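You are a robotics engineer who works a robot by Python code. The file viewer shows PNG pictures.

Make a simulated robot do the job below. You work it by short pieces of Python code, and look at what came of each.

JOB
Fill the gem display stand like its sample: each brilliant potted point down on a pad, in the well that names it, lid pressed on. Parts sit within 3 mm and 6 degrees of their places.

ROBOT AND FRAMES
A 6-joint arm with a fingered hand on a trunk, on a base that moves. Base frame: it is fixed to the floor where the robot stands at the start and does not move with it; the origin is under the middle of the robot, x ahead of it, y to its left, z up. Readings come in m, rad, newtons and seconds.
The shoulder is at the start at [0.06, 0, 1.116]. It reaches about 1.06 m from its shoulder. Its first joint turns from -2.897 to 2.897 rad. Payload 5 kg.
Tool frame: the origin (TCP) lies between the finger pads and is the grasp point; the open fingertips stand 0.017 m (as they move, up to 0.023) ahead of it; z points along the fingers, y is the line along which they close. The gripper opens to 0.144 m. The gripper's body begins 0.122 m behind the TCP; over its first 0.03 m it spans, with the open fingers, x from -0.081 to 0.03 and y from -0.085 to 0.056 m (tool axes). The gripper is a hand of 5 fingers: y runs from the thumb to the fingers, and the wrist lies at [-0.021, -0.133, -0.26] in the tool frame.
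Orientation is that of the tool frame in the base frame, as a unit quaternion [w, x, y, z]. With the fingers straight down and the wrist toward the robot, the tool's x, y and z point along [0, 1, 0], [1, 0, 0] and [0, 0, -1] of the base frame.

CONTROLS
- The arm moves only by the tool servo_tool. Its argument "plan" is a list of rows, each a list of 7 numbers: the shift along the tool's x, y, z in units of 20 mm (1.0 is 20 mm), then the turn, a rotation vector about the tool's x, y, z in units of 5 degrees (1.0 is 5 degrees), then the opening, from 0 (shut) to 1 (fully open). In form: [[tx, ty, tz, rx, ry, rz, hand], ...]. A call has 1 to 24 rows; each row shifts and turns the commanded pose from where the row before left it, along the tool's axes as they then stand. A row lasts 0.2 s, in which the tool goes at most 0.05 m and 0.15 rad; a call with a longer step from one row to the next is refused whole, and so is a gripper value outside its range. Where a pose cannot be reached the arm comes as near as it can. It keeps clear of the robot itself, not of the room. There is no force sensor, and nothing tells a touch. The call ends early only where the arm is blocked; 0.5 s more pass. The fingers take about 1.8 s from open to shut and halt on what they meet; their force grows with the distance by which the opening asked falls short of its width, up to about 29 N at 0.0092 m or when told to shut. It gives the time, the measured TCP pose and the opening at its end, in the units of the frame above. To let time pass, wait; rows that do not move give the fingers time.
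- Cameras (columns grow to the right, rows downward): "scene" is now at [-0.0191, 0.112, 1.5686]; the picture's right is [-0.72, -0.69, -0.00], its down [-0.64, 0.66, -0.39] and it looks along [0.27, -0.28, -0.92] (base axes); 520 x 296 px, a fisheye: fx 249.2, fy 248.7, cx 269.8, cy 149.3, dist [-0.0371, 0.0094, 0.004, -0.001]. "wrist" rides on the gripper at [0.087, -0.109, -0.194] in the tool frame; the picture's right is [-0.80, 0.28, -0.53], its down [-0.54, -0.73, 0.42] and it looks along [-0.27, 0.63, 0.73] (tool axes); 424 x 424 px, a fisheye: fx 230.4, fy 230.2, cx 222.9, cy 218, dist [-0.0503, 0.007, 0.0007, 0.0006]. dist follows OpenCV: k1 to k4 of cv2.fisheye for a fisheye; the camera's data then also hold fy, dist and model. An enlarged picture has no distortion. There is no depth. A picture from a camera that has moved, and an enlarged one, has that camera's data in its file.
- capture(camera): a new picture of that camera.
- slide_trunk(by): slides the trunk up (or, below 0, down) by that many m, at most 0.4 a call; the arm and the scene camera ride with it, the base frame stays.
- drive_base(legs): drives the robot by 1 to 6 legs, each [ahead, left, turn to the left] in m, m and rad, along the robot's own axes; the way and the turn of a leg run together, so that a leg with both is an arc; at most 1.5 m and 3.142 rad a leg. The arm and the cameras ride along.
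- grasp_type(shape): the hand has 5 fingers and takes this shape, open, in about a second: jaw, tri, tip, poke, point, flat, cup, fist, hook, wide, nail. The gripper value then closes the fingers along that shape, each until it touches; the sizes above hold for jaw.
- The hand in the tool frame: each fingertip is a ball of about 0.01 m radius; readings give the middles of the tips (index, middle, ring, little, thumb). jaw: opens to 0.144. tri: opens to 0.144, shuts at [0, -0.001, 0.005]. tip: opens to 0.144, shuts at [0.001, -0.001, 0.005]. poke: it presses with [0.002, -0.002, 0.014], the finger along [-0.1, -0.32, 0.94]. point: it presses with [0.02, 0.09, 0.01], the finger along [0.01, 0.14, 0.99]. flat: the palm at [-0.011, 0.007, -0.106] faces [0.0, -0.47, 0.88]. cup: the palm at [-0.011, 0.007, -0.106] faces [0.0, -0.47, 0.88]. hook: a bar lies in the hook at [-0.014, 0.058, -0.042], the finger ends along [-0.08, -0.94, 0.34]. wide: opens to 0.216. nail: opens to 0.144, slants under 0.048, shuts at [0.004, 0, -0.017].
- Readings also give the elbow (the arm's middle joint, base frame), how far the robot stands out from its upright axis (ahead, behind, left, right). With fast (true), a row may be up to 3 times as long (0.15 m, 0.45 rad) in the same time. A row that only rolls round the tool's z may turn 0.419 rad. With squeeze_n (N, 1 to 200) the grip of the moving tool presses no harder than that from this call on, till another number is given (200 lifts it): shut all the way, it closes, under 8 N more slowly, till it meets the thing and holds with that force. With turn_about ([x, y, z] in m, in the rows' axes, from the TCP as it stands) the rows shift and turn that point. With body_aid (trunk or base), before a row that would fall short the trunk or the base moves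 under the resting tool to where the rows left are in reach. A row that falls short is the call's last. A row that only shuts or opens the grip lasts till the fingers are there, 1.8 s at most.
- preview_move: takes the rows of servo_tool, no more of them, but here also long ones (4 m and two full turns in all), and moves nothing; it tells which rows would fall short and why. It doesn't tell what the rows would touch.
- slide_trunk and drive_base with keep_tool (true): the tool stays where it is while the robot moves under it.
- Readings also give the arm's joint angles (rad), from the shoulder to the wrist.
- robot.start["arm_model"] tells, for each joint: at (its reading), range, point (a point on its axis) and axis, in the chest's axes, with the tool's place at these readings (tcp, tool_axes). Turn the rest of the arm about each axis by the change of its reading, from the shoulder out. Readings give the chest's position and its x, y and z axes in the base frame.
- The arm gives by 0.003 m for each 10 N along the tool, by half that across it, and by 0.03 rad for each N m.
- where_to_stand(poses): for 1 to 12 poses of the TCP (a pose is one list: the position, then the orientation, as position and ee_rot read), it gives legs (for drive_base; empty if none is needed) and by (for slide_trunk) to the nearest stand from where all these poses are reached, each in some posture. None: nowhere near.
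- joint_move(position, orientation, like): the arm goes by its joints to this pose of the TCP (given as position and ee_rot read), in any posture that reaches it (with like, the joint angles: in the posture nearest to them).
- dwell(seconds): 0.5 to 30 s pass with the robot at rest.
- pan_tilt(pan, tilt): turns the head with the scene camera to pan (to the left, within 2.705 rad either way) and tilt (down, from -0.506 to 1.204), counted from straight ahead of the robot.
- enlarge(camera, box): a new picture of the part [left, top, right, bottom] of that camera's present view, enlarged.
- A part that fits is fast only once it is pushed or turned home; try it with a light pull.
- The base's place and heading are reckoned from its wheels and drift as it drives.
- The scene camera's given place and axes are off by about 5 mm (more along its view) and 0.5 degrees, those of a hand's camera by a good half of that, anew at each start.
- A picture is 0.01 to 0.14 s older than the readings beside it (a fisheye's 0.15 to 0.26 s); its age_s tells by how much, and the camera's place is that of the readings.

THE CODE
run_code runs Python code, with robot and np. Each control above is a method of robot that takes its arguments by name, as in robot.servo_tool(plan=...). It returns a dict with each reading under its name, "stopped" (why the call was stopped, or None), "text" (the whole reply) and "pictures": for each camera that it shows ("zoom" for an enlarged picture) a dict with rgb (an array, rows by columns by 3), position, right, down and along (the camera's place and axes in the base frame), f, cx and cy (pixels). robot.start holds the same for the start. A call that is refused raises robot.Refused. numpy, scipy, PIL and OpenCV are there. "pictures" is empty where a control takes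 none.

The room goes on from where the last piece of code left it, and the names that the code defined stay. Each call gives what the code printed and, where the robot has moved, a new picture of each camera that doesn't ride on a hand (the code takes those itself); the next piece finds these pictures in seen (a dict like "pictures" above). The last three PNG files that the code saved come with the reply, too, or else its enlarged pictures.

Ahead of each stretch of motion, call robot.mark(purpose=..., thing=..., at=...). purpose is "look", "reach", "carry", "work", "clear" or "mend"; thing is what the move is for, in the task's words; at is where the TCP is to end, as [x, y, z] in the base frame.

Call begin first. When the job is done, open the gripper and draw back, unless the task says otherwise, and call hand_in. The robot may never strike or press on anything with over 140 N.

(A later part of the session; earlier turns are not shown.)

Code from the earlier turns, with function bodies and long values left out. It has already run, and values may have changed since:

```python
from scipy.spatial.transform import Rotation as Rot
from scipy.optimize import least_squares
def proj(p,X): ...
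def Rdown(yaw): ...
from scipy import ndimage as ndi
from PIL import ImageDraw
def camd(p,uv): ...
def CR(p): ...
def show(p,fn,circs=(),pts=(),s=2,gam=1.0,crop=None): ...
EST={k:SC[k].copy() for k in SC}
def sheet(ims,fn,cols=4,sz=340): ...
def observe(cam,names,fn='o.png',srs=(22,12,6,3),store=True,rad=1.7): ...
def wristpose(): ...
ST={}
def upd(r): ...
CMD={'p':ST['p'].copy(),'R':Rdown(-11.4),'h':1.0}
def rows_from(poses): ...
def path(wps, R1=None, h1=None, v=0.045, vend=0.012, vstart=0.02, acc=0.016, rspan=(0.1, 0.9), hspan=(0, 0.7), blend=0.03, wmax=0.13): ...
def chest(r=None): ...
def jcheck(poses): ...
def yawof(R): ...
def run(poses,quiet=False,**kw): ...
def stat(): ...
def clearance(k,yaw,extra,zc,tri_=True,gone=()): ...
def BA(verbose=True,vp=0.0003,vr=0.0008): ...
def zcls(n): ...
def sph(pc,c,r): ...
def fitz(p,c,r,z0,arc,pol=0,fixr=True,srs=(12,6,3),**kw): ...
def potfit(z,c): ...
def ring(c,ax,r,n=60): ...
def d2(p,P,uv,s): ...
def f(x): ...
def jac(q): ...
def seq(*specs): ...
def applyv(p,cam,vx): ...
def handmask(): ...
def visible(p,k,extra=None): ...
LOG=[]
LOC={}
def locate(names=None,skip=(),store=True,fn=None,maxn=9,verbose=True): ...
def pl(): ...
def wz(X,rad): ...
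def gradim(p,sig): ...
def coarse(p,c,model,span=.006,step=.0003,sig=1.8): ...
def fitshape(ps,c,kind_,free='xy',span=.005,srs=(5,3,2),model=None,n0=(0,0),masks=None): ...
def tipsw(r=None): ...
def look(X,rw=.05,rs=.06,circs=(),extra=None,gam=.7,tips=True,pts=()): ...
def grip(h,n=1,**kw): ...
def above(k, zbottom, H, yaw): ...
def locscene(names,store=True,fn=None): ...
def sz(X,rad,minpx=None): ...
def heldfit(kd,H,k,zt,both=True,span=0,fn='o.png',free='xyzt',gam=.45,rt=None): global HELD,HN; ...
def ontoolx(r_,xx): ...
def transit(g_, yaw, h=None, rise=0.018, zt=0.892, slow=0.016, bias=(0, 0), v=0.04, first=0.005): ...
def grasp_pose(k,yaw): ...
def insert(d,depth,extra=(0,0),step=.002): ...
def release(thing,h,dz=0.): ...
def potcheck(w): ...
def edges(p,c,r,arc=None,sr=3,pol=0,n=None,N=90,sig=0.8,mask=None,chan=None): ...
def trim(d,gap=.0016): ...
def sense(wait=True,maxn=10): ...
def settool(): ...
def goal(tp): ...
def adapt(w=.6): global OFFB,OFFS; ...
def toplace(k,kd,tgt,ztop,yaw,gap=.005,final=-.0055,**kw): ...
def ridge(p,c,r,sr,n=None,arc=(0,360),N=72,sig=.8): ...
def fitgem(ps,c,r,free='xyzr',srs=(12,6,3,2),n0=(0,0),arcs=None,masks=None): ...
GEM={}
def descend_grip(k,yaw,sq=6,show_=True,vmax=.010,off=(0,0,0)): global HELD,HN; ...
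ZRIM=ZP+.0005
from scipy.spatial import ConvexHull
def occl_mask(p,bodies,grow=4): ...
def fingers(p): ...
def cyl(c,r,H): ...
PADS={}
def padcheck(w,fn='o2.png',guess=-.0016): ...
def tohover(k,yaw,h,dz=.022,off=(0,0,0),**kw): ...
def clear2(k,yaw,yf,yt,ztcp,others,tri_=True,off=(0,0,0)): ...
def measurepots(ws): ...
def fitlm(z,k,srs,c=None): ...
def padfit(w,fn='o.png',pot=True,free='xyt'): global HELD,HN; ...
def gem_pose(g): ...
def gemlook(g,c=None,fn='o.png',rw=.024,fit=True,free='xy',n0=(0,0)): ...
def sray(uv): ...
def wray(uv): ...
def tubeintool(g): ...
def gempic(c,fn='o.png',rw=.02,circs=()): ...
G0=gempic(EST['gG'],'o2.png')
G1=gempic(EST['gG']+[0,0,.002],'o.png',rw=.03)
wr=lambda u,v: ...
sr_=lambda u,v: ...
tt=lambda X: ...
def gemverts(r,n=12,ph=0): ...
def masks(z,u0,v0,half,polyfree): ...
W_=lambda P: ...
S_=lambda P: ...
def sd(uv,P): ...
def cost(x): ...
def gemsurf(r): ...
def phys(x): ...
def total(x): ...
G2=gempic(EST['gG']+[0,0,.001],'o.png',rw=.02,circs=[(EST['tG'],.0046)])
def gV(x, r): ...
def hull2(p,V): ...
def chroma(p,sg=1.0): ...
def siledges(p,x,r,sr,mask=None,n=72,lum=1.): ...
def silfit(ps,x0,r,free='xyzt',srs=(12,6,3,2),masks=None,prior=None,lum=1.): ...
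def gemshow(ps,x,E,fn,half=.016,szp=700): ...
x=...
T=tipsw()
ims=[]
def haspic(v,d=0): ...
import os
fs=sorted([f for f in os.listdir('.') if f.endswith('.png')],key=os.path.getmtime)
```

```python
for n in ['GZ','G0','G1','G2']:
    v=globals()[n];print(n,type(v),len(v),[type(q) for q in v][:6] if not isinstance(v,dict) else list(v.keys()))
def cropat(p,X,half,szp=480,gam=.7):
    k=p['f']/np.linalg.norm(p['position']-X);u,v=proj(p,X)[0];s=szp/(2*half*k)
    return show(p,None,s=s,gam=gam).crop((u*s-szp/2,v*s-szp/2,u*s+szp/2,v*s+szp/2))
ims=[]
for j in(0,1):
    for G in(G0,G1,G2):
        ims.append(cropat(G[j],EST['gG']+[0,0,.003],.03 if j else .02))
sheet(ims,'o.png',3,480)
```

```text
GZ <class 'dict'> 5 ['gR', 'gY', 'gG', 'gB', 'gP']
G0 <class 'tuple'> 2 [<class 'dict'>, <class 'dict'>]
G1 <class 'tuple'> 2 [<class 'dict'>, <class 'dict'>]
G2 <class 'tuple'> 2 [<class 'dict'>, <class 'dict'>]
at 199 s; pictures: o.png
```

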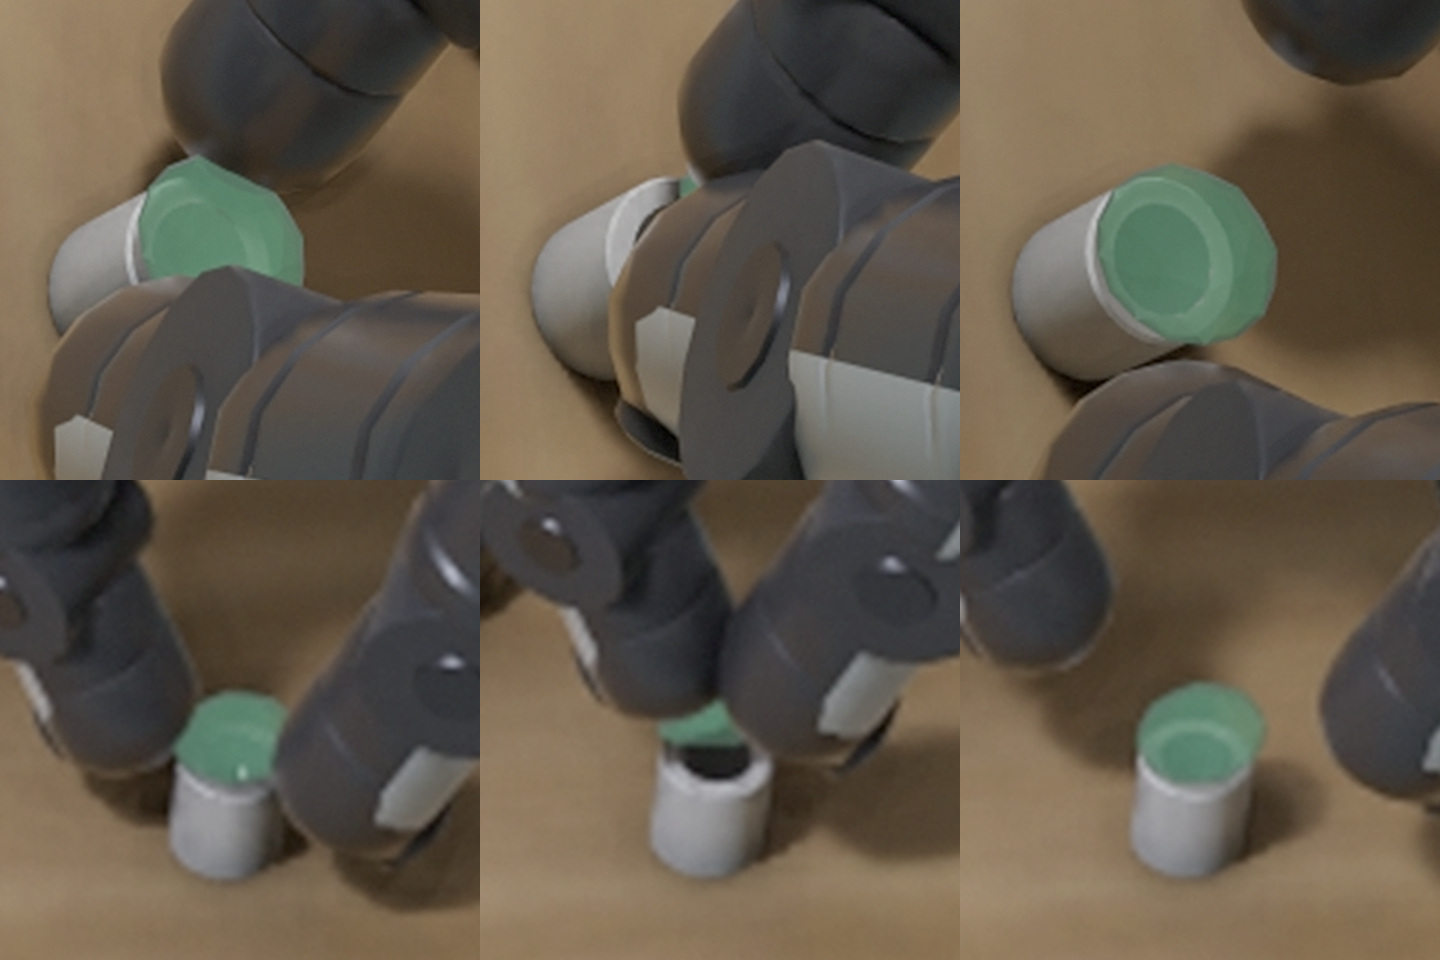

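```python
def sphpts(p,c,r,t):
    # silhouette points; t=0 points along +tool y (projected), t=+90deg is toward the tool's z (down)
    n=c-p['position'];n/=np.linalg.norm(n);a=LOC['tR'][:,1]-n*(n@LOC['tR'][:,1]);a/=np.linalg.norm(a);b=np.cross(n,a)
    if b@LOC['tR'][:,2]<0:b=-b
    t=np.radians(t)[:,None];return proj(p,c+r*(np.cos(t)*a+np.sin(t)*b))
def sphedges(p,c,r,arc,srmm):
    t=np.arange(arc[0],arc[1]+1,5.);P=sphpts(p,c,r,t);c2=proj(p,c)[0];k=p['f']/np.linalg.norm(c-p['position'])/1e3;C=chroma(p,.8)*[1,1,2];out=[];sr=max(2,srmm*k)
    for q in P:
        nn=(q-c2)/np.linalg.norm(q-c2);s=np.arange(-sr-1.5,sr+1.51,.25);pts=q+s[:,None]*nn
        V=np.stack([ndi.map_coordinates(C[...,j],[pts[:,1],pts[:,0]],order=1,mode='nearest') for j in range(3)],1)
        g=np.linalg.norm(V[6:]-V[:-6],axis=1);sm=s[3:-3];i=g.argmax()
        if 0<i<len(g)-1 and g[i]>.025:out.append(q+nn*sm[i])
    return np.array(out).reshape(-1,2)
FR={0:.009,4:.0108};FC={0:np.array([0,0,.0041]),4:np.array([0,0,.0019])}
ARC={(0,0):(95,225),(0,1):(80,200),(4,0):(15,95),(4,1):(-15,70)}
def fingerfit(ps,i,y0,free='y',srs=(2.5,1.2,.7)):
    x=np.r_[FC[i]+[0,y0,0],FR[i]];fi=[k for k,ch in enumerate('xyzr') if ch in free]
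    for sr in srs:
        E=[sphedges(p,LOC['tp']+LOC['tR']@x[:3],x[3],ARC[i,j],sr) for j,p in enumerate(ps)]
        D=[camd(p,e)@CR(p).T if len(e) else np.zeros((0,3)) for p,e in zip(ps,E)]
        def f(y):
            xx=x.copy();xx[fi]=y;c=LOC['tp']+LOC['tR']@xx[:3]
            return np.concatenate([(np.linalg.norm(np.cross(c-p['position'],d),axis=1)/np.linalg.norm(d,axis=1)-xx[3])*1e3*(1,.7)[j] for j,(p,d) in enumerate(zip(ps,D))])
        s=least_squares(f,x[fi],loss='cauchy',f_scale=.3,x_scale=1e-3);x[fi]=s.x
    return x,E,float(np.median(np.abs(s.fun)))
def cropshow(p,X,half,pts=(),lines=(),szp=700,gam=.7):
    k=p['f']/np.linalg.norm(p['position']-X);u,v=proj(p,X)[0];s=szp/(2*half*k);im=show(p,None,pts=[e for e in pts if len(e)],s=s,gam=gam);d=ImageDraw.Draw(im)
    for P in lines:d.line([tuple(q) for q in (P+.5)*s-.5],fill=(0,90,255),width=1)
    return im.crop((u*s-szp/2,v*s-szp/2,u*s+szp/2,v*s+szp/2))
c=LOC['tp']+LOC['tR']@[0,0,.005];ps=[wz(c,.038),sz(c,.02,minpx=40)];F={}
for i,y0 in((0,.0245),(4,-.026)):
    F[i]=fingerfit(ps,i,y0,'xyzr');print(i,(F[i][0]*1e3).round(2),round(F[i][2],2),'y only',(fingerfit(ps,i,y0)[0]*1e3).round(2))
sheet([cropshow(p,c,.04,pts=[F[i][1][j] for i in F],lines=[sphpts(p,LOC['tp']+LOC['tR']@F[i][0][:3],F[i][0][3],np.arange(0,361,6.)) for i in F],szp=900) for j,p in enumerate(ps)],'o.png',2,900)
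```

```text
0 [-0.43 23.81  4.77  9.48] 0.11 y only [ 0.  22.8  4.1  9. ]
4 [ -0.16 -25.34   1.74  10.02] 0.08 y only [  0.  -26.5   1.9  10.8]
at 199 s; pictures: o.png
```

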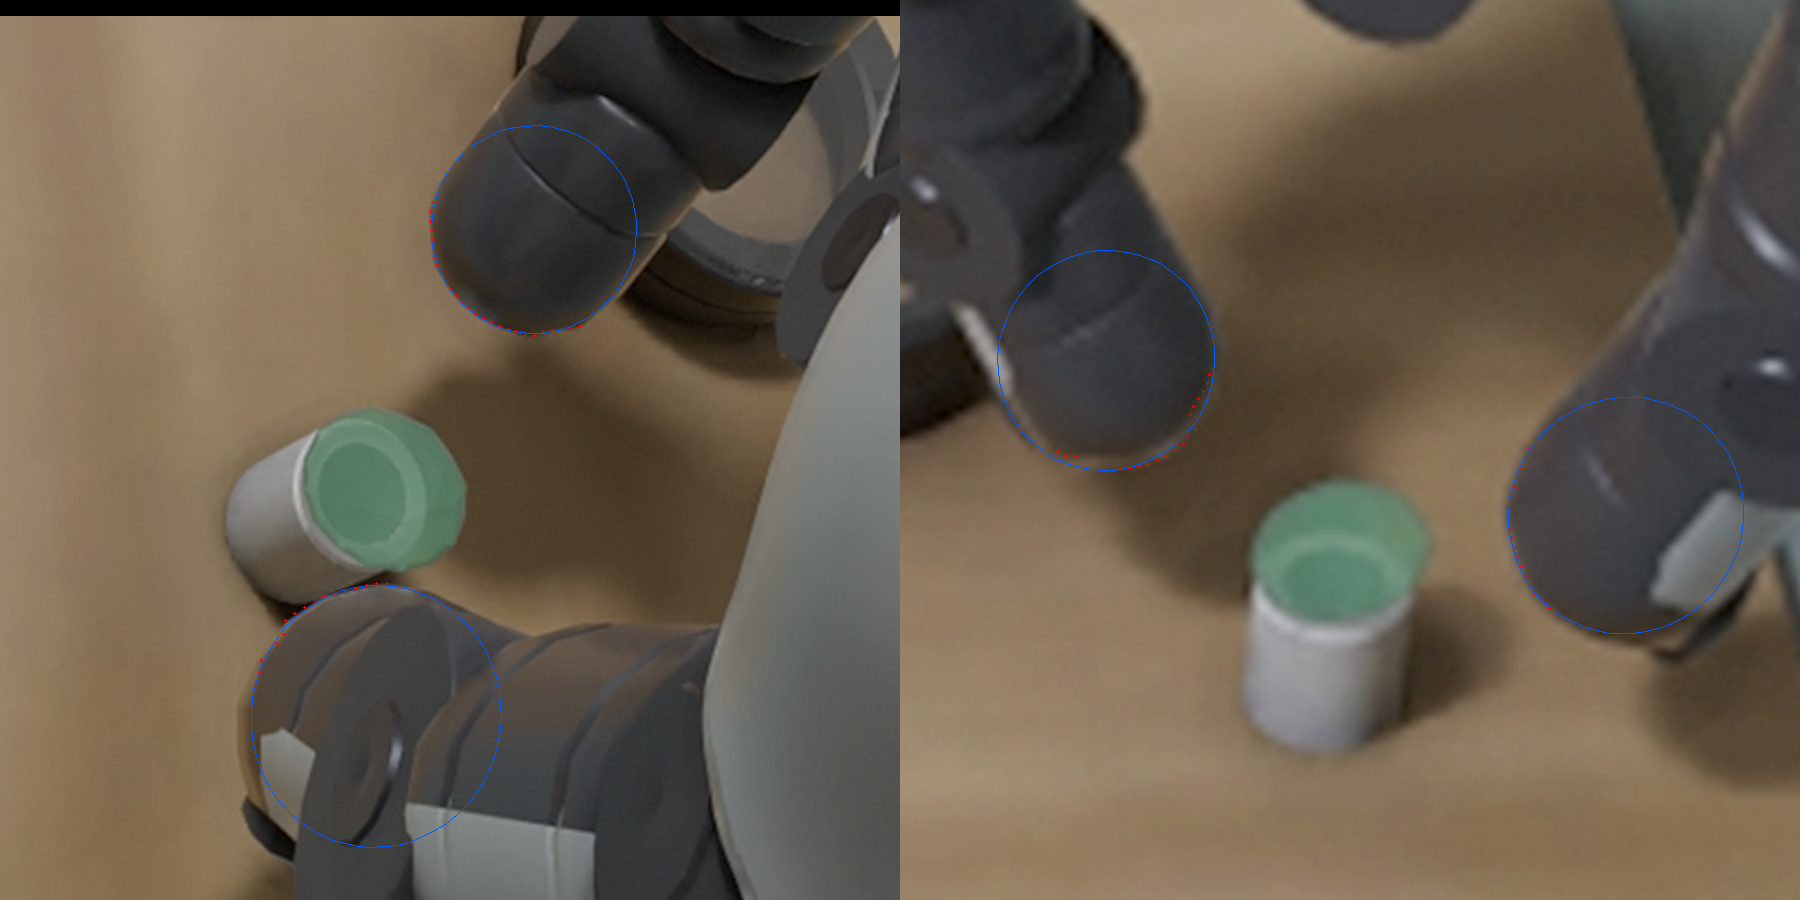

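```python
GX={'gG':x.copy()} if False else {}
ps=[wz(EST['gG'],.018),sz(EST['gG'],.02,minpx=40)];GX['gG']=silfit(ps,np.r_[EST['gG'],-.18,-.04],.0079,free='xyzt')[0];print(GX['gG'][:3],np.degrees(GX['gG'][3:6]))
GOFF=np.array([-.0003,-.0007,.0018])
def fmask(p):
    T=np.array(ST['r']['fingertips']);out=[]
    for i in(0,4):
        c=FC[i]+[0,FY.get(i,T[i,1]),0];bk=np.array([.0,-.017,-.032]) if i==4 else np.array([0,.016,-.025])
        out.append(np.vstack([sph(p,LOC['tp']+LOC['tR']@(c+bk*s),FR[i]+.0002+(.0035 if i==4 else 0)*s) for s in(0,1)]))
    return out
FY={}
def pinchlook(g,c=None,fn='o.png',free='xyzt',fit=True):
    x0=GX[g].copy()
    if c is not None:x0[:3]=c
    c=x0[:3];ps=[wz(c,.026),sz(c,.02,minpx=40)];gap=.144*CMD['h']+.0008;F={}
    for i,s in((0,1),(4,-1)):
        F[i]=fingerfit(ps,i,-.0008+s*(gap/2+FR[i]),srs=(1.2,.7));FY[i]=F[i][0][1]
    yi,yt=FY[0]-FR[0],FY[4]+FR[4]
    mk=[occl_mask(ps[0],fmask(ps[0]),3),occl_mask(ps[1],fmask(ps[1]),1)]
    x,E,m=silfit(ps,x0,x0[6],free=free,masks=mk,srs=(9,5,3,2)) if fit else (x0,[[],[]],0)
    it=LOC['tR'].T@(x[:3]-LOC['tp']);nt=LOC['tR'].T@Rot.from_rotvec([x[3],x[4],0]).apply([0,0,1.])
    print('inner y %.2f %.2f gap %.2f mid %.2f'%(yi*1e3,yt*1e3,(yi-yt)*1e3,(yi+yt)*500),'| gem in tool',(it*1e3).round(2),'lean to tool x,y',np.degrees(nt[:2]).round(1),'| world tilt',np.degrees(x[3:6]).round(1),'moved',((x[:3]-GX[g][:3])*1e3).round(2),'m',round(m,3),[len(e) for e in E])
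    if fn:sheet([cropshow(p,x[:3],(.018,.026)[j],pts=[E[j]]+[F[i][1][j] for i in F],lines=[np.vstack([hull2(p,gV(x,x[6]))[0]]*2)]+[sphpts(p,LOC['tp']+LOC['tR']@F[i][0][:3],F[i][0][3],np.arange(0,361,6.)) for i in F],szp=760) for j,p in enumerate(ps)],fn,2,760)
    LOC['ps']=ps;return x,it,(yi,yt)
tg=GX['gG'][:3]-Rdown(45)@GOFF
robot.mark(purpose='mend',thing='tourmaline brilliant',at=tg.tolist())
g_=CMD['p']+(tg-LOC['tp'])
pp=path([np.r_[g_[:2],CMD['p'][2]-.004],g_],h1=.135,v=.004,vstart=.004,vend=.002,acc=.001,blend=.002,hspan=(0,.2));print([(q[2].round(4),round(h,3)) for q,_,h in pp])
run(pp,squeeze_n=1);sense();x,it,yy=pinchlook('gG')
```

```text
[ 0.7269 -0.5086  0.8273] [-10.6693  -3.1898  -3.0742]
[(np.float64(0.8399), np.float64(0.135)), (np.float64(0.8363), np.float64(0.135)), (np.float64(0.8327), np.float64(0.135)), (np.float64(0.83), np.float64(0.135)), (np.float64(0.8282), np.float64(0.135))]
t 200.1 pos [ 0.7273 -0.5068  0.8291] err mm [0.2 2.7 0.9] rot err deg [0.   0.   0.18] w 0.0215 J [0.232, 0.372, 0.0, 1.721, 0.459, 1.119, -1.948] chest z 0.9456
  tips [[0.0009, 0.0197, 0.0054], [-0.0121, -0.0053, -0.0688], [-0.0354, -0.0102, -0.08], [-0.0522, -0.0119, -0.0895], [0.0001, -0.021, 0.0043]]
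scene lm {'dR': 0.09, 'dY': 0.05, 'dG': 0.02, 'dB': 0.19, 'dP': 0.15, 'lid1': 0.02, 'lid2': 0.04, 'lid3': 0.06, 'lid4': 0.16}
true-read mm [-0.03 -0.37  0.11] true-cmd mm [0.19 2.2  1.17] rot true-cmd [-0.06 -0.03 -0.03] true [ 0.7273 -0.5073  0.8294]
inner y 9.43 -10.07 gap 19.50 mid -0.32 | gem in tool [-0.57 -1.18  2.1 ] lean to tool x,y [10.1  5.3] | world tilt [-11.   -3.4  -2.9] moved [-0.11  0.14 -0.02] m 0.123 [63, 67]
at 201 s; pictures: scene, o.png
```

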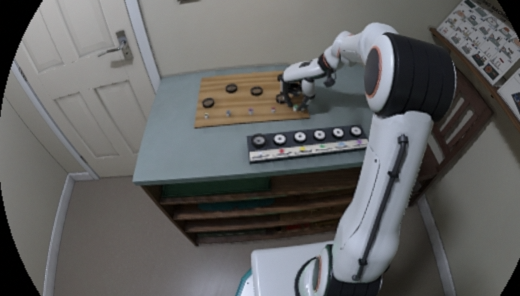

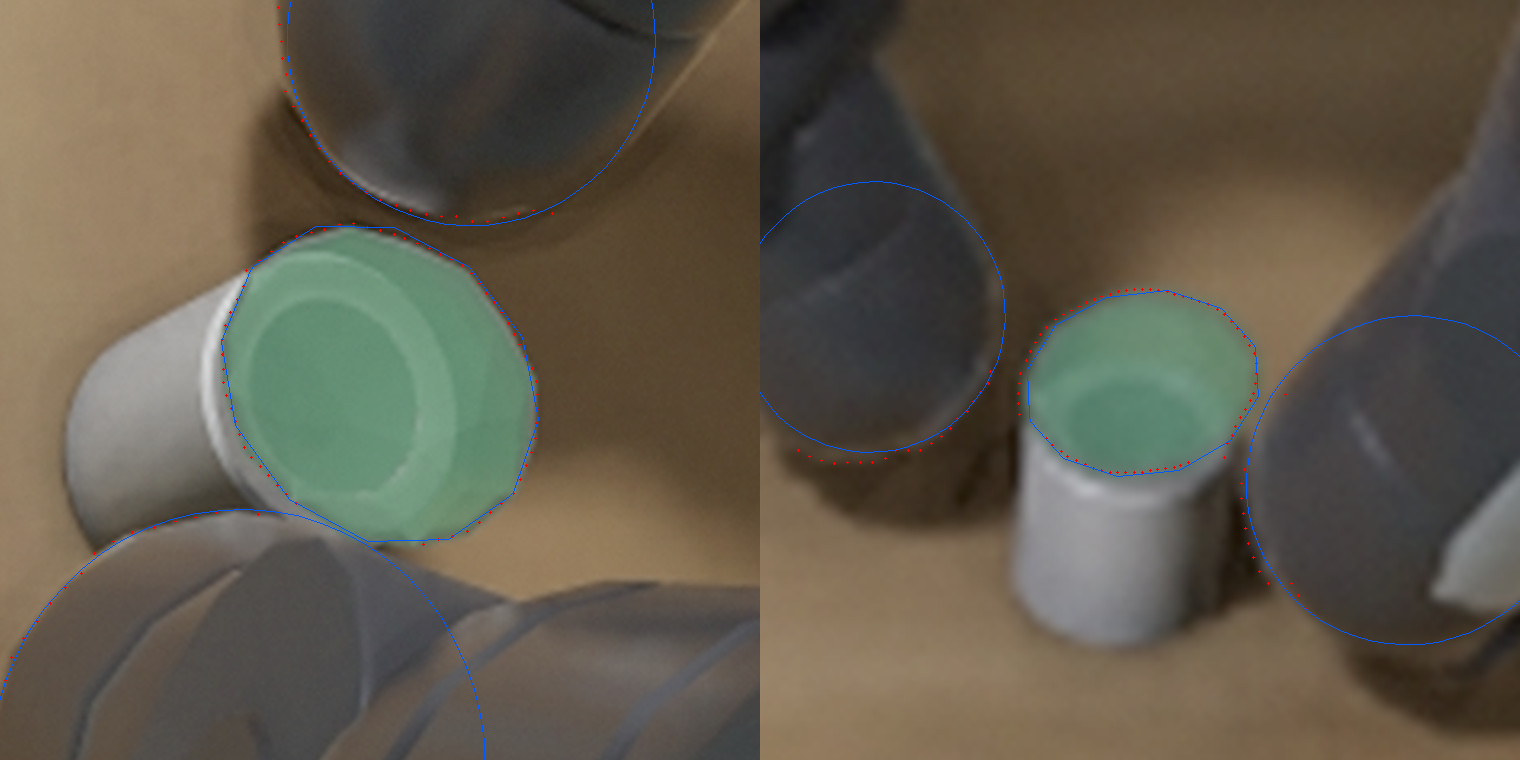

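```python
p1=CMD['p']+CMD['R']@np.array([-.0002,-.0006,0])
run([(p1,CMD['R'],.135),(p1,CMD['R'],.097),(p1,CMD['R'],.097)],squeeze_n=1);sense();x,it,yy=pinchlook('gG')
```

```text
t 201.7 pos [ 0.7258 -0.5081  0.8297] err mm [-1.   1.9  1.5] rot err deg [0.   0.   0.18] w 0.0151 J [0.234, 0.372, 0.0, 1.719, 0.459, 1.121, -1.95] chest z 0.9456
  tips [[0.0011, 0.018, 0.0068], [-0.0114, -0.0047, -0.0679], [-0.0349, -0.0096, -0.0783], [-0.052, -0.0113, -0.0877], [-0.0001, -0.0186, 0.0043]]
scene lm {'dR': 0.09, 'dY': 0.05, 'dG': 0.03, 'dB': 0.2, 'dP': 0.15, 'lid1': 0.01, 'lid2': 0.03, 'lid3': 0.06, 'lid4': 0.16}
true-read mm [ 1.26  0.12 -0.41] true-cmd mm [0.27 2.05 1.06] rot true-cmd [-0.04  0.02 -0.02] true [ 0.7271 -0.508   0.8293]
inner y 6.60 -7.79 gap 14.39 mid -0.59 | gem in tool [ 0.1  -0.29  1.3 ] lean to tool x,y [9.9 5.2] | world tilt [-10.8  -3.4   7.1] moved [-0.16  0.54  0.67] m 0.084 [35, 49]
at 202 s; pictures: scene, o.png
```

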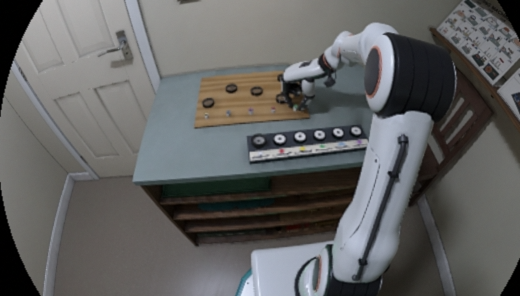

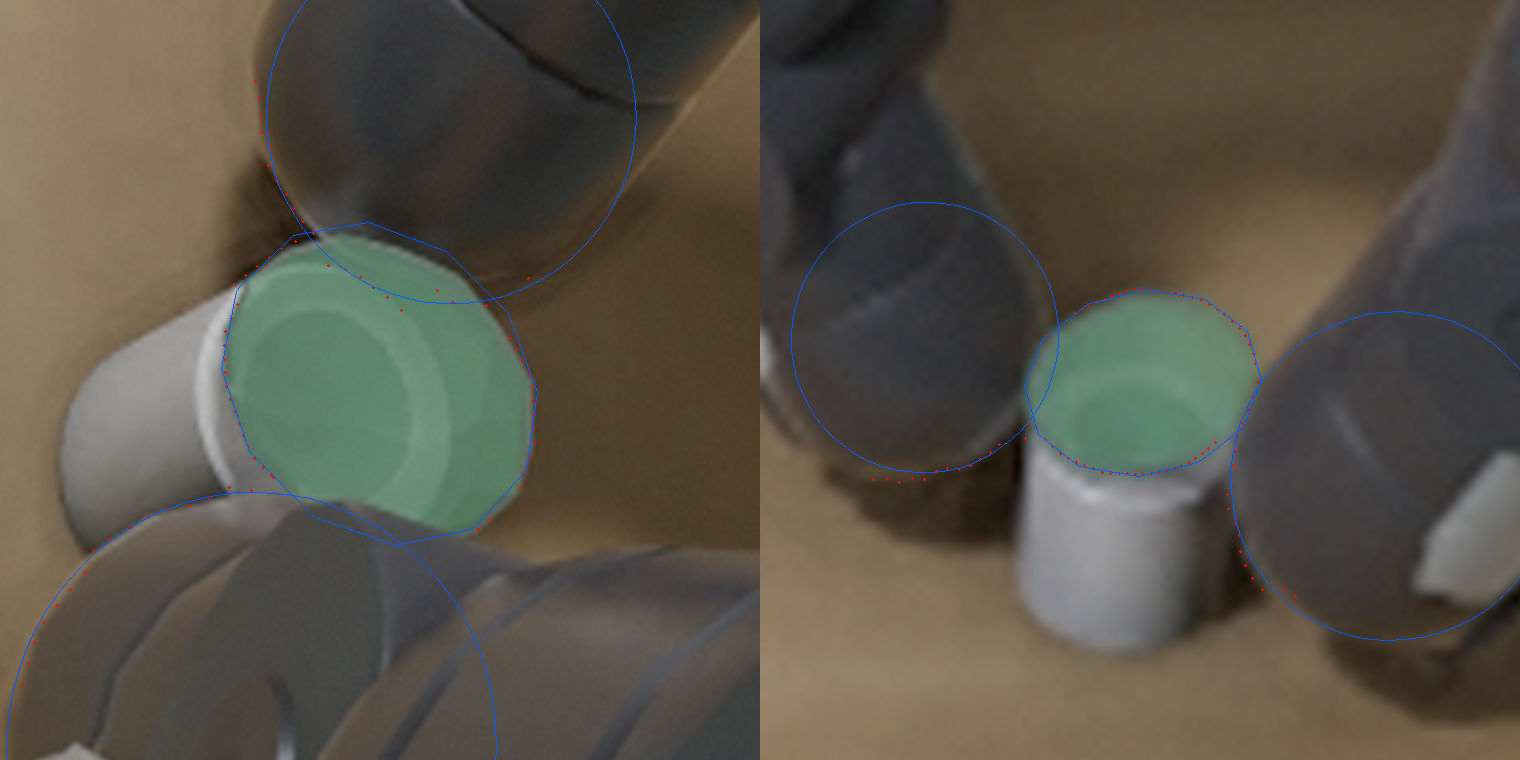

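```python
def pinchlook(g,c=None,fn='o.png',free='xyzt',fit=True,x0=None,srs=(9,5,3,2),quiet=False,lum=1.):
    x0=GX[g].copy() if x0 is None else x0.copy()
    if c is not None:x0[:3]=c
    c=x0[:3];ps=[wz(c,.026),sz(c,.02,minpx=40)];gap=.144*CMD['h']+.0006
    F=fingerfit(ps,4,-.0005-(gap/2+FR[4]),srs=(1.2,.7));FY[4]=F[0][1];FY[0]=-.0003+gap/2+FR[0]
    mk=[occl_mask(p,fmask(p)[1:],(3,1)[j]) for j,p in enumerate(ps)]
    x,E,m=silfit(ps,x0,x0[6],free=free,masks=mk,srs=srs,lum=lum) if fit else (x0,[[],[]],0)
    it=LOC['tR'].T@(x[:3]-LOC['tp']);nt=LOC['tR'].T@Rot.from_rotvec([x[3],x[4],0]).apply([0,0,1.])
    if not quiet:print('thumb inner %.2f'%((FY[4]+FR[4])*1e3),'| gem in tool',(it*1e3).round(2),'lean to tool x,y',np.degrees(nt[:2]).round(1),'| world tilt',np.degrees(x[3:6]).round(1),'at',x[:3].round(4),'m',round(m,3),[len(e) for e in E])
    if fn:sheet([cropshow(p,x[:3],(.018,.026)[j],pts=[E[j]],lines=[np.vstack([hull2(p,gV(x,x[6]))[0]]*2)],szp=760) for j,p in enumerate(ps)],fn,2,760)
    LOC['ps']=ps;return x,it,nt
x,it,nt=pinchlook('gG',fn='o2.png')
robot.mark(purpose='carry',thing='tourmaline brilliant',at=[*PADS['wG'][:2],.846])
p1=CMD['p'].copy();run([(p1+[0,0,.0015],CMD['R'],.097),(p1+[0,0,.003],CMD['R'],.097)],quiet=True);sense()
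x,it,nt=pinchlook('gG',LOC['tp']+LOC['tR']@it,x0=x);stat()
```

```text
thumb inner -7.80 | gem in tool [-0.14 -0.3   1.62] lean to tool x,y [10.6  7.8] | world tilt [-13.1  -2.    7.5] at [ 0.7269 -0.5083  0.8277] m 0.129 [54, 62]
scene lm {'dR': 0.09, 'dY': 0.04, 'dG': 0.02, 'dB': 0.2, 'dP': 0.15, 'lid1': 0.02, 'lid2': 0.03, 'lid3': 0.07, 'lid4': 0.16}
true-read mm [0.28 0.34 0.71] true-cmd mm [0.39 2.38 0.57] rot true-cmd [-0.04  0.01 -0.02] true [ 0.7272 -0.5077  0.8318]
thumb inner -7.69 | gem in tool [-0.51  0.04  1.89] lean to tool x,y [12.4  9.6] | world tilt [-15.8  -2.    8.6] at [ 0.7276 -0.508   0.8299] m 0.127 [56, 59]
t 203.4 pos [ 0.7269 -0.508   0.8311] err mm [ 0.1  2.  -0.1] rot err deg [0.   0.   0.18] w 0.0147 J [0.234, 0.368, 0.0, 1.717, 0.456, 1.124, -1.946] chest z 0.9456
  tips [[0.0011, 0.018, 0.0068], [-0.0114, -0.0047, -0.0679], [-0.0352, -0.011, -0.0774], [-0.052, -0.0113, -0.0877], [-0.0007, -0.0187, 0.004]]
at 203 s; pictures: scene, o2.png, o.png
```

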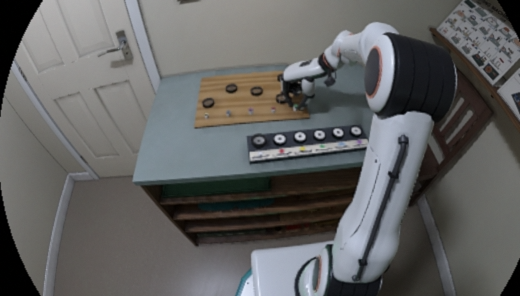

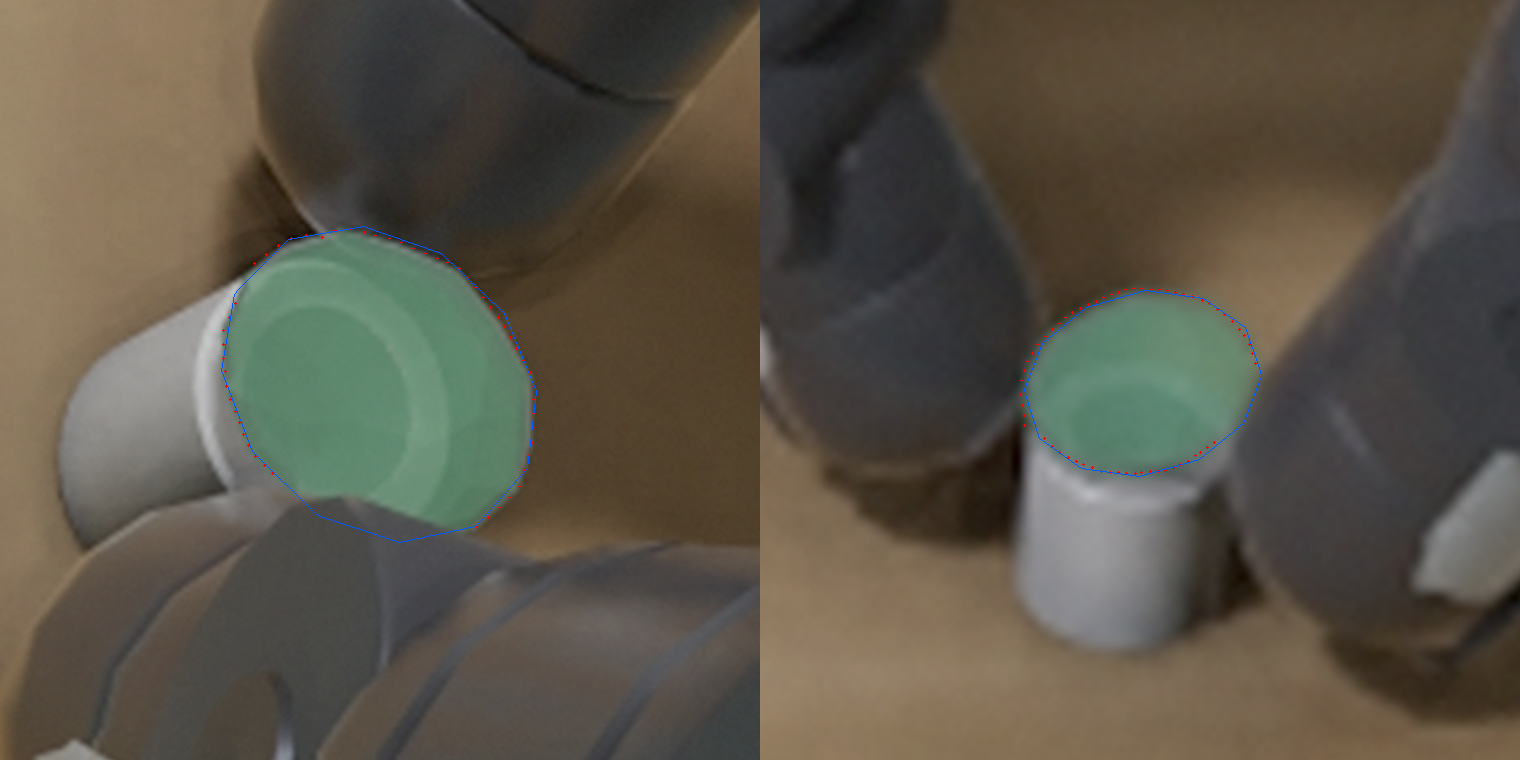

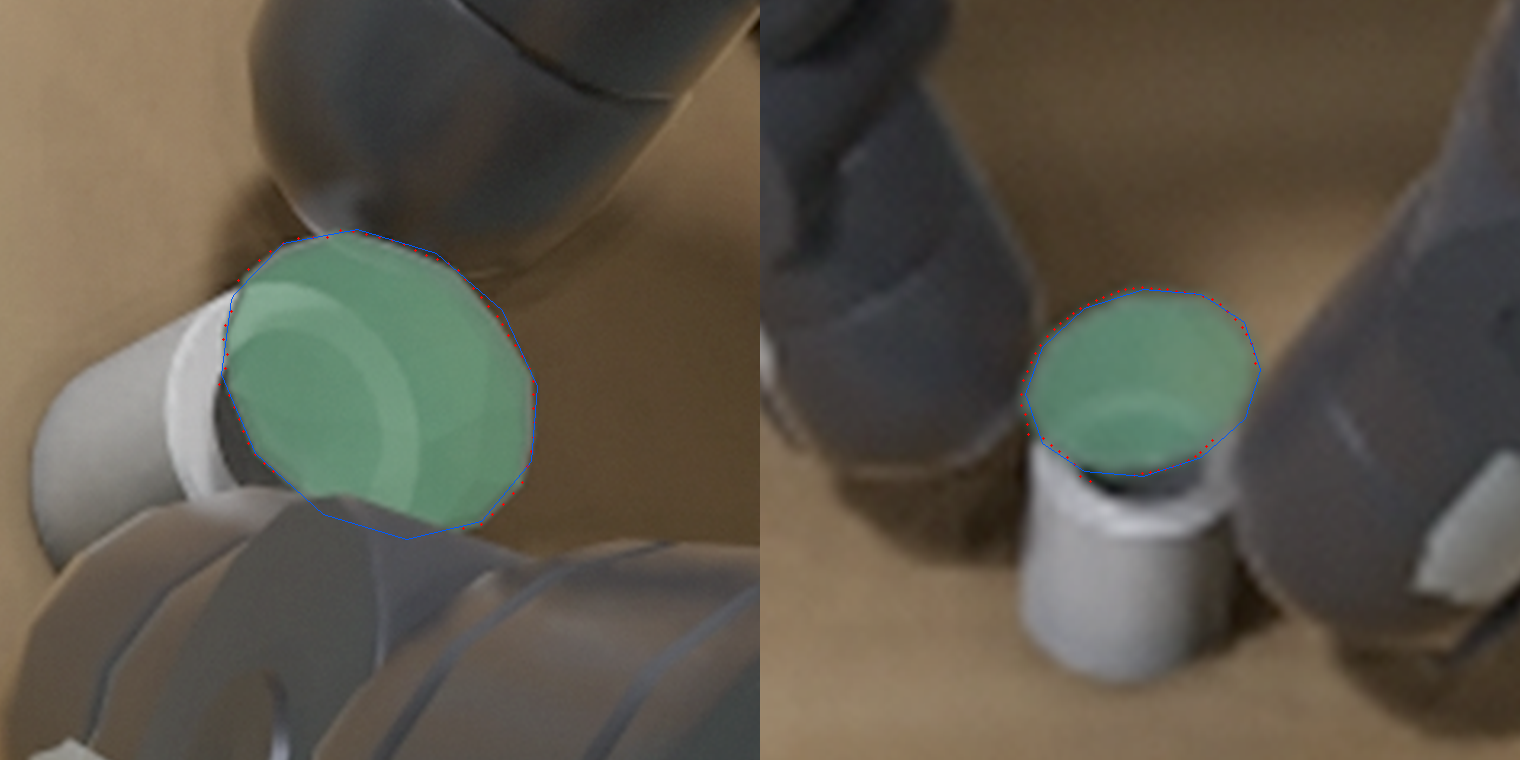

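```python
upd(robot.dwell(seconds=1.5));sense(wait=False);x,it,nt=pinchlook('gG',x0=x);print(ST['r']['time'])
```

```text
scene lm {'dR': 0.09, 'dY': 0.04, 'dG': 0.02, 'dB': 0.19, 'dP': 0.16, 'lid1': 0.02, 'lid2': 0.03, 'lid3': 0.06, 'lid4': 0.13}
true-read mm [0.34 0.31 0.79] true-cmd mm [0.35 2.34 0.56] rot true-cmd [-0.03  0.   -0.02] true [ 0.7271 -0.5077  0.8318]
thumb inner -7.70 | gem in tool [-0.65  0.21  2.18] lean to tool x,y [12.5  9.5] | world tilt [-15.8  -2.2   8.8] at [ 0.7277 -0.508   0.8296] m 0.12 [56, 62]
204.9
at 205 s; pictures: scene, o.png
```

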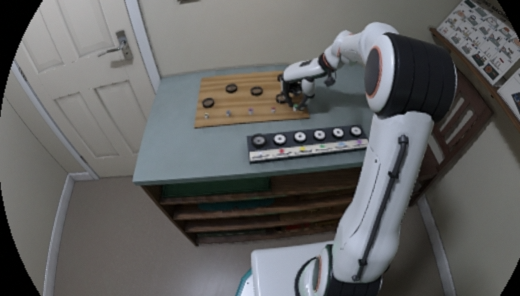

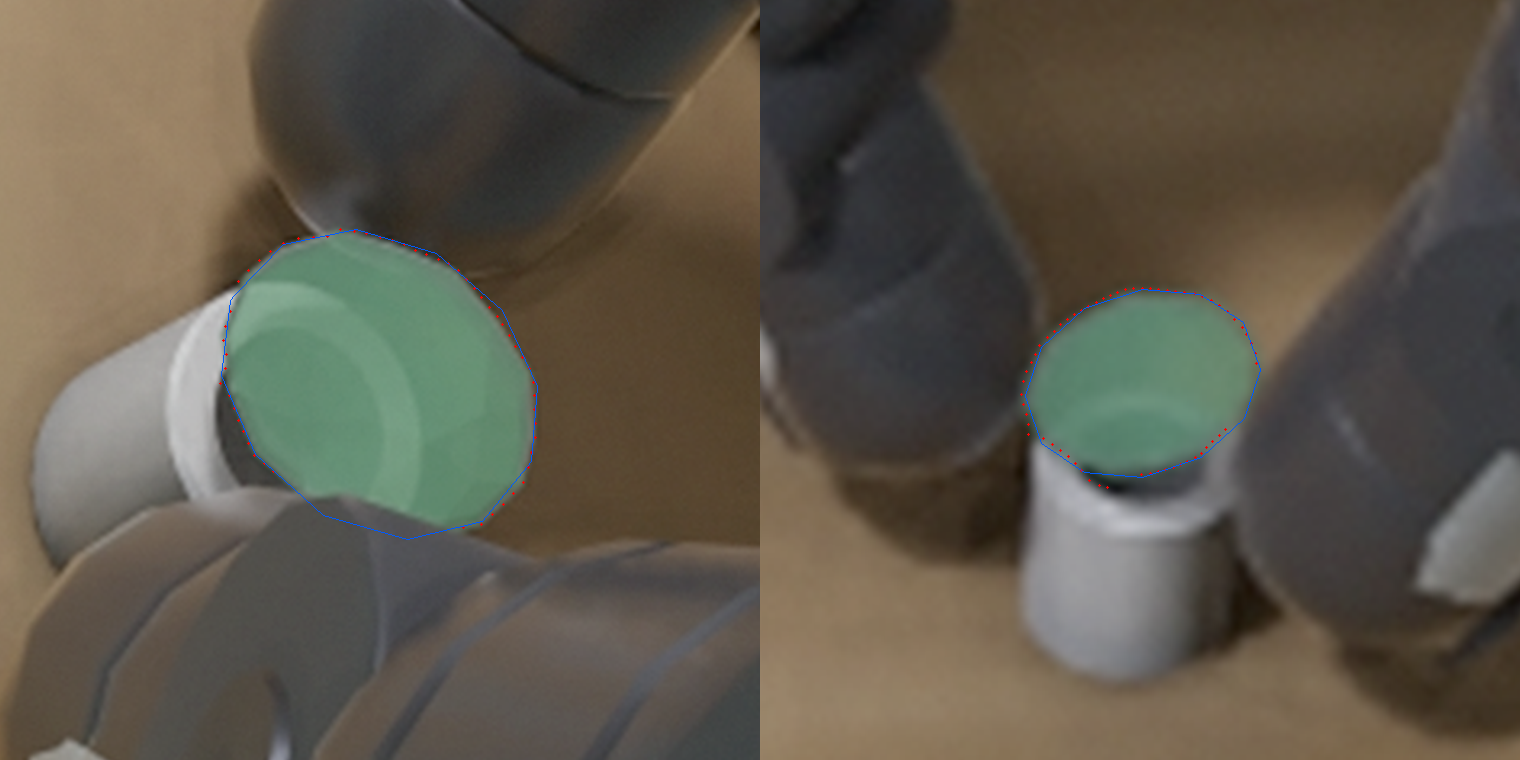

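```python
def holefit(w,fn=None,mask=True,cams=(0,1)):
    c=PADS[w].copy();ps=[wz(c,.022),sz(c,.02,minpx=40)];ps=[ps[j] for j in cams]
    mk=[occl_mask(p,fmask(p),3) for p in ps] if mask else None
    mdl=[(0,.01642,(100,260),-1),(0.0002,.00548,(0,360),1)]
    x,e,m=fitshape(ps,c,'pad',span=0,free='xyz' if len(ps)>1 else 'xy',model=mdl,masks=mk,srs=(6,3,2))
    print(w,'pad rel stored',((x[:3]-c)*1e3).round(2),'at',x[:3].round(5),round(m,3))
    if fn:sheet([cropshow(p,c,.024,pts=ee,szp=600) for p,ee in zip(ps,e)],fn,2,600)
    return x[:3]
np.set_printoptions(precision=5,suppress=True)
HOLE={w:holefit(w,'o.png' if w=='wG' else None) for w in ['wR','wY','wG','wB']}
def levelR(x,frac=1.):
    return Rot.from_rotvec(-np.r_[x[3:5],0]*frac).as_matrix()@CMD['R']
def lowz(R,it,h):
    # lowest finger points below the gem's centre, m (index, thumb)
    gap=.144*h+.0006;out=[]
    for i,s,ex in((0,1,.0005),(4,-1,.0012)):
        c=FC[i]+[0,-.0004+s*(gap/2+FR[i]),0];out.append(-(R@(c-it))[2]+FR[i]+ex)
    return np.array(out)
R1=levelR(x);IT=np.array([-.00055,.0001,.002]);print('low',lowz(R1,IT,.097))
tg=np.r_[HOLE['wG'][:2],ZRIM+lowz(R1,IT,.097).max()+.004]-R1@IT;print(tg)
def gemcarry(g_,R1,h=None,rise=.014,zt=.868,slow=.008,v=.025):
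    p0=CMD['p'].copy();p1=p0+[0,0,rise];p4=np.array(g_)+[0,0,slow];d=(p4-p1)*[1,1,0];L=np.linalg.norm(d);u=d/L;k=min(.02,L*.15);zt=max(zt,p4[2]+.003,p1[2]+.004)
    return seq(([p1],dict(v=.006,vstart=.003,vend=.006,acc=.0015)),
               ([np.r_[(p1+u*k)[:2],zt],np.r_[(p4-u*k*.5)[:2],zt],p4],dict(R1=R1,h1=h,v=v,vstart=.009,vend=.006,acc=.005,blend=.03,rspan=(.1,.88),hspan=(.1,.7))),
               ([g_],dict(v=.005,vstart=.005,vend=.003,acc=.002)))
pp=gemcarry(goal(tg),R1);jcheck(pp);print(len(pp));print(np.array([q for q,_,_ in pp]).round(4))
```

```text
wR pad rel stored [-0.19  0.07  0.26] at [ 0.60126 -0.40723  0.83016] 0.08
wY pad rel stored [-0.12 -0.01  0.12] at [ 0.59224 -0.47052  0.83011] 0.073
wG pad rel stored [ 0.13 -0.17 -0.3 ] at [ 0.58104 -0.53308  0.83022] 0.075
wB pad rel stored [-0.01  0.08  0.04] at [ 0.57252 -0.59577  0.83029] 0.081
low [0.00877 0.01487]
[ 0.58066 -0.53332  0.8532 ]
ik err 0.0 min|J6| 1.13 max step 0.07 end [ 0.55  0.24  0.    1.95  0.42  1.54 -2.31]
17
[[ 0.7268 -0.51    0.8334]
 [ 0.7268 -0.51    0.8366]
 [ 0.7268 -0.51    0.8409]
 [ 0.7268 -0.51    0.8452]
 [ 0.7213 -0.511   0.8516]
 [ 0.7122 -0.5126  0.8607]
 [ 0.6958 -0.5155  0.8666]
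 [ 0.6738 -0.5194  0.868 ]
 [ 0.6508 -0.5235  0.868 ]
 [ 0.6277 -0.5276  0.868 ]
 [ 0.6084 -0.531   0.8678]
 [ 0.5937 -0.5336  0.8666]
 [ 0.5843 -0.5352  0.8633]
 [ 0.58   -0.536   0.8598]
 [ 0.58   -0.536   0.8567]
 [ 0.58   -0.536   0.8536]
 [ 0.58   -0.536   0.8518]]
at 205 s; pictures: o.png
```

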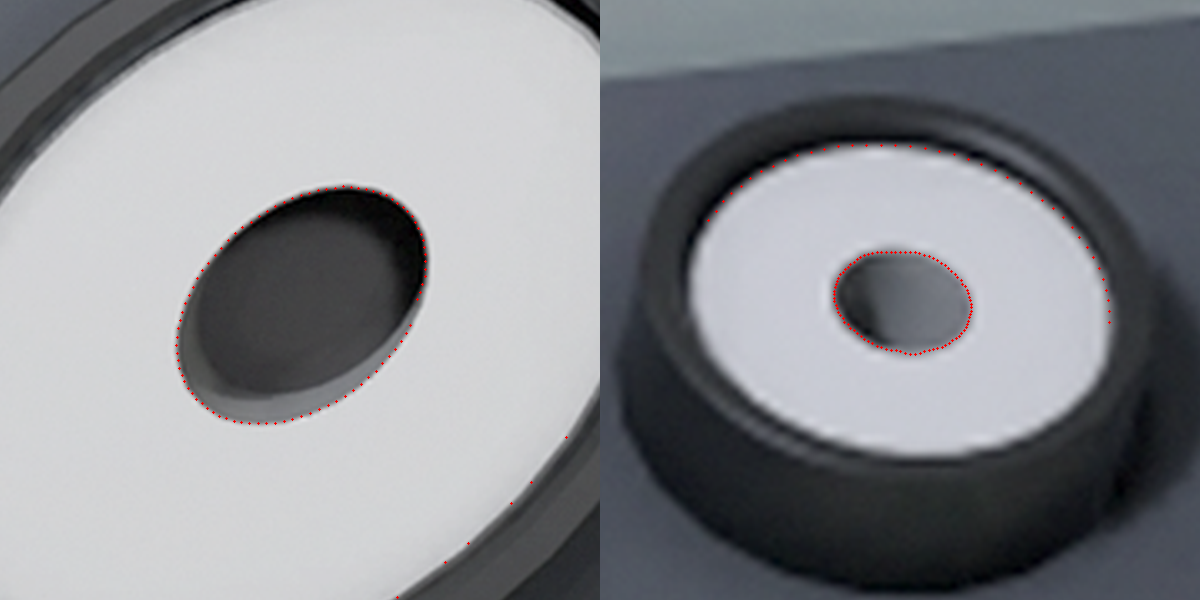

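```python
robot.mark(purpose='carry',thing='tourmaline brilliant',at=(tg-[0,0,.0035]).tolist())
run(pp);sense()
x0=np.r_[LOC['tp']+LOC['tR']@IT,0,0,x[5],x[6]];x,it,nt=pinchlook('gG',x0=x0);print('to hole',((x[:3]-HOLE['wG'])*1e3).round(2))
```

```text
t 208.7 pos [ 0.5804 -0.5351  0.8531] err mm [0.4 0.9 1.3] rot err deg [-0.21  0.07  0.01] w 0.0147 J [0.538, 0.227, 0.0, 1.958, 0.421, 1.529, -2.295] chest z 0.9456
  tips [[0.0011, 0.018, 0.0068], [-0.0114, -0.0047, -0.0679], [-0.0352, -0.011, -0.0774], [-0.052, -0.0113, -0.0877], [-0.0007, -0.0187, 0.004]]
scene lm {'dR': 0.1, 'dY': 0.04, 'dG': 0.05, 'dB': 0.14, 'dP': 0.08, 'lid1': 0.13, 'lid2': 0.06, 'lid3': 0.09, 'lid4': 0.09}
true-read mm [-0.49  1.99  0.2 ] true-cmd mm [-0.12  2.88  1.63] rot true-cmd [-0.13 -0.03 -0.15] true [ 0.57991 -0.53311  0.8534 ]
thumb inner -7.74 | gem in tool [-0.53  0.07  1.94] lean to tool x,y [11.9 11.7] | world tilt [-1.3  1.9  6.3] at [ 0.5803 -0.5329  0.8514] m 0.116 [56, 65]
to hole [-0.78  0.18 21.21]
at 209 s; pictures: scene, o.png
```

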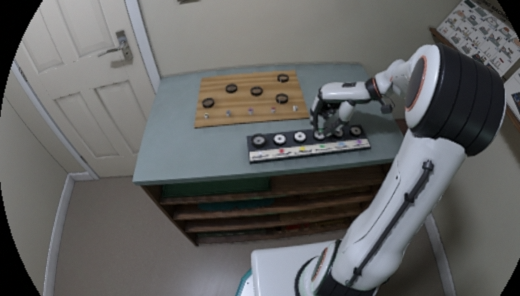

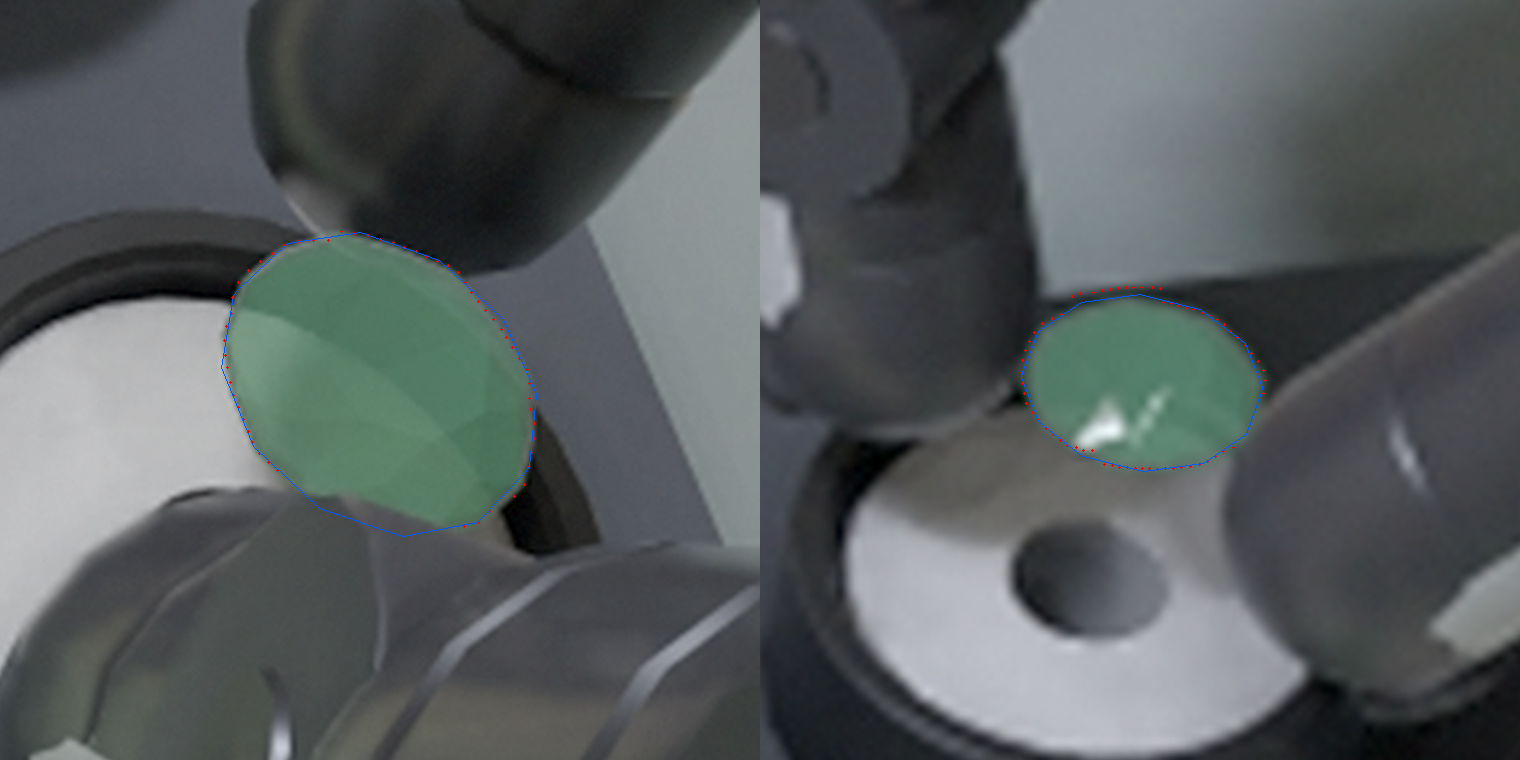

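```python
def gemtrim(x,it,w,zg,frac=.7,n=2,bias=(0,0)):
    R1=levelR(x,frac);R0=CMD['R'].copy();d=np.r_[HOLE[w][:2]+bias,zg]-x[:3];p0=CMD['p'].copy();rv=Rot.from_matrix(R1@R0.T).as_rotvec();pp=[]
    for s in np.arange(1,n+1)/n:
        R=Rot.from_rotvec(rv*s).as_matrix()@R0;pp.append((p0+R0@it+d*[min(1,1.3*s),min(1,1.3*s),s]-R@it,R,CMD['h']))
    run(pp,quiet=True);sense()
    return np.r_[LOC['tp']+LOC['tR']@it,x[3:5]*(1-frac),x[5:]]
x0=gemtrim(x,it,'wG',ZRIM+.0152);x,it,nt=pinchlook('gG',x0=x0);print('to hole',((x[:3]-HOLE['wG'])*1e3).round(2),'low',lowz(CMD['R'],it,.097));holefit('wG',cams=(1,))
```

```text
scene lm {'dR': 0.12, 'dY': 0.05, 'dG': 0.06, 'dB': 0.14, 'dP': 0.08, 'lid1': 0.13, 'lid2': 0.07, 'lid3': 0.08, 'lid4': 0.11}
true-read mm [-0.19  0.85  0.08] true-cmd mm [0.44 2.45 1.95] rot true-cmd [ 0.12  0.05 -0.15] true [ 0.58121 -0.53375  0.84978]
thumb inner -8.07 | gem in tool [-1.7  -0.44  2.81] lean to tool x,y [4.9 5. ] | world tilt [9.8 0.9 7.9] at [ 0.5821 -0.5344  0.8466] m 0.126 [22, 33]
to hole [ 1.01 -1.3  16.41] low [0.00721 0.01425]
wG pad rel stored [0.85 0.17 0.  ] at [ 0.58176 -0.53273  0.83053] 0.055
at 210 s; pictures: scene, o.png
```

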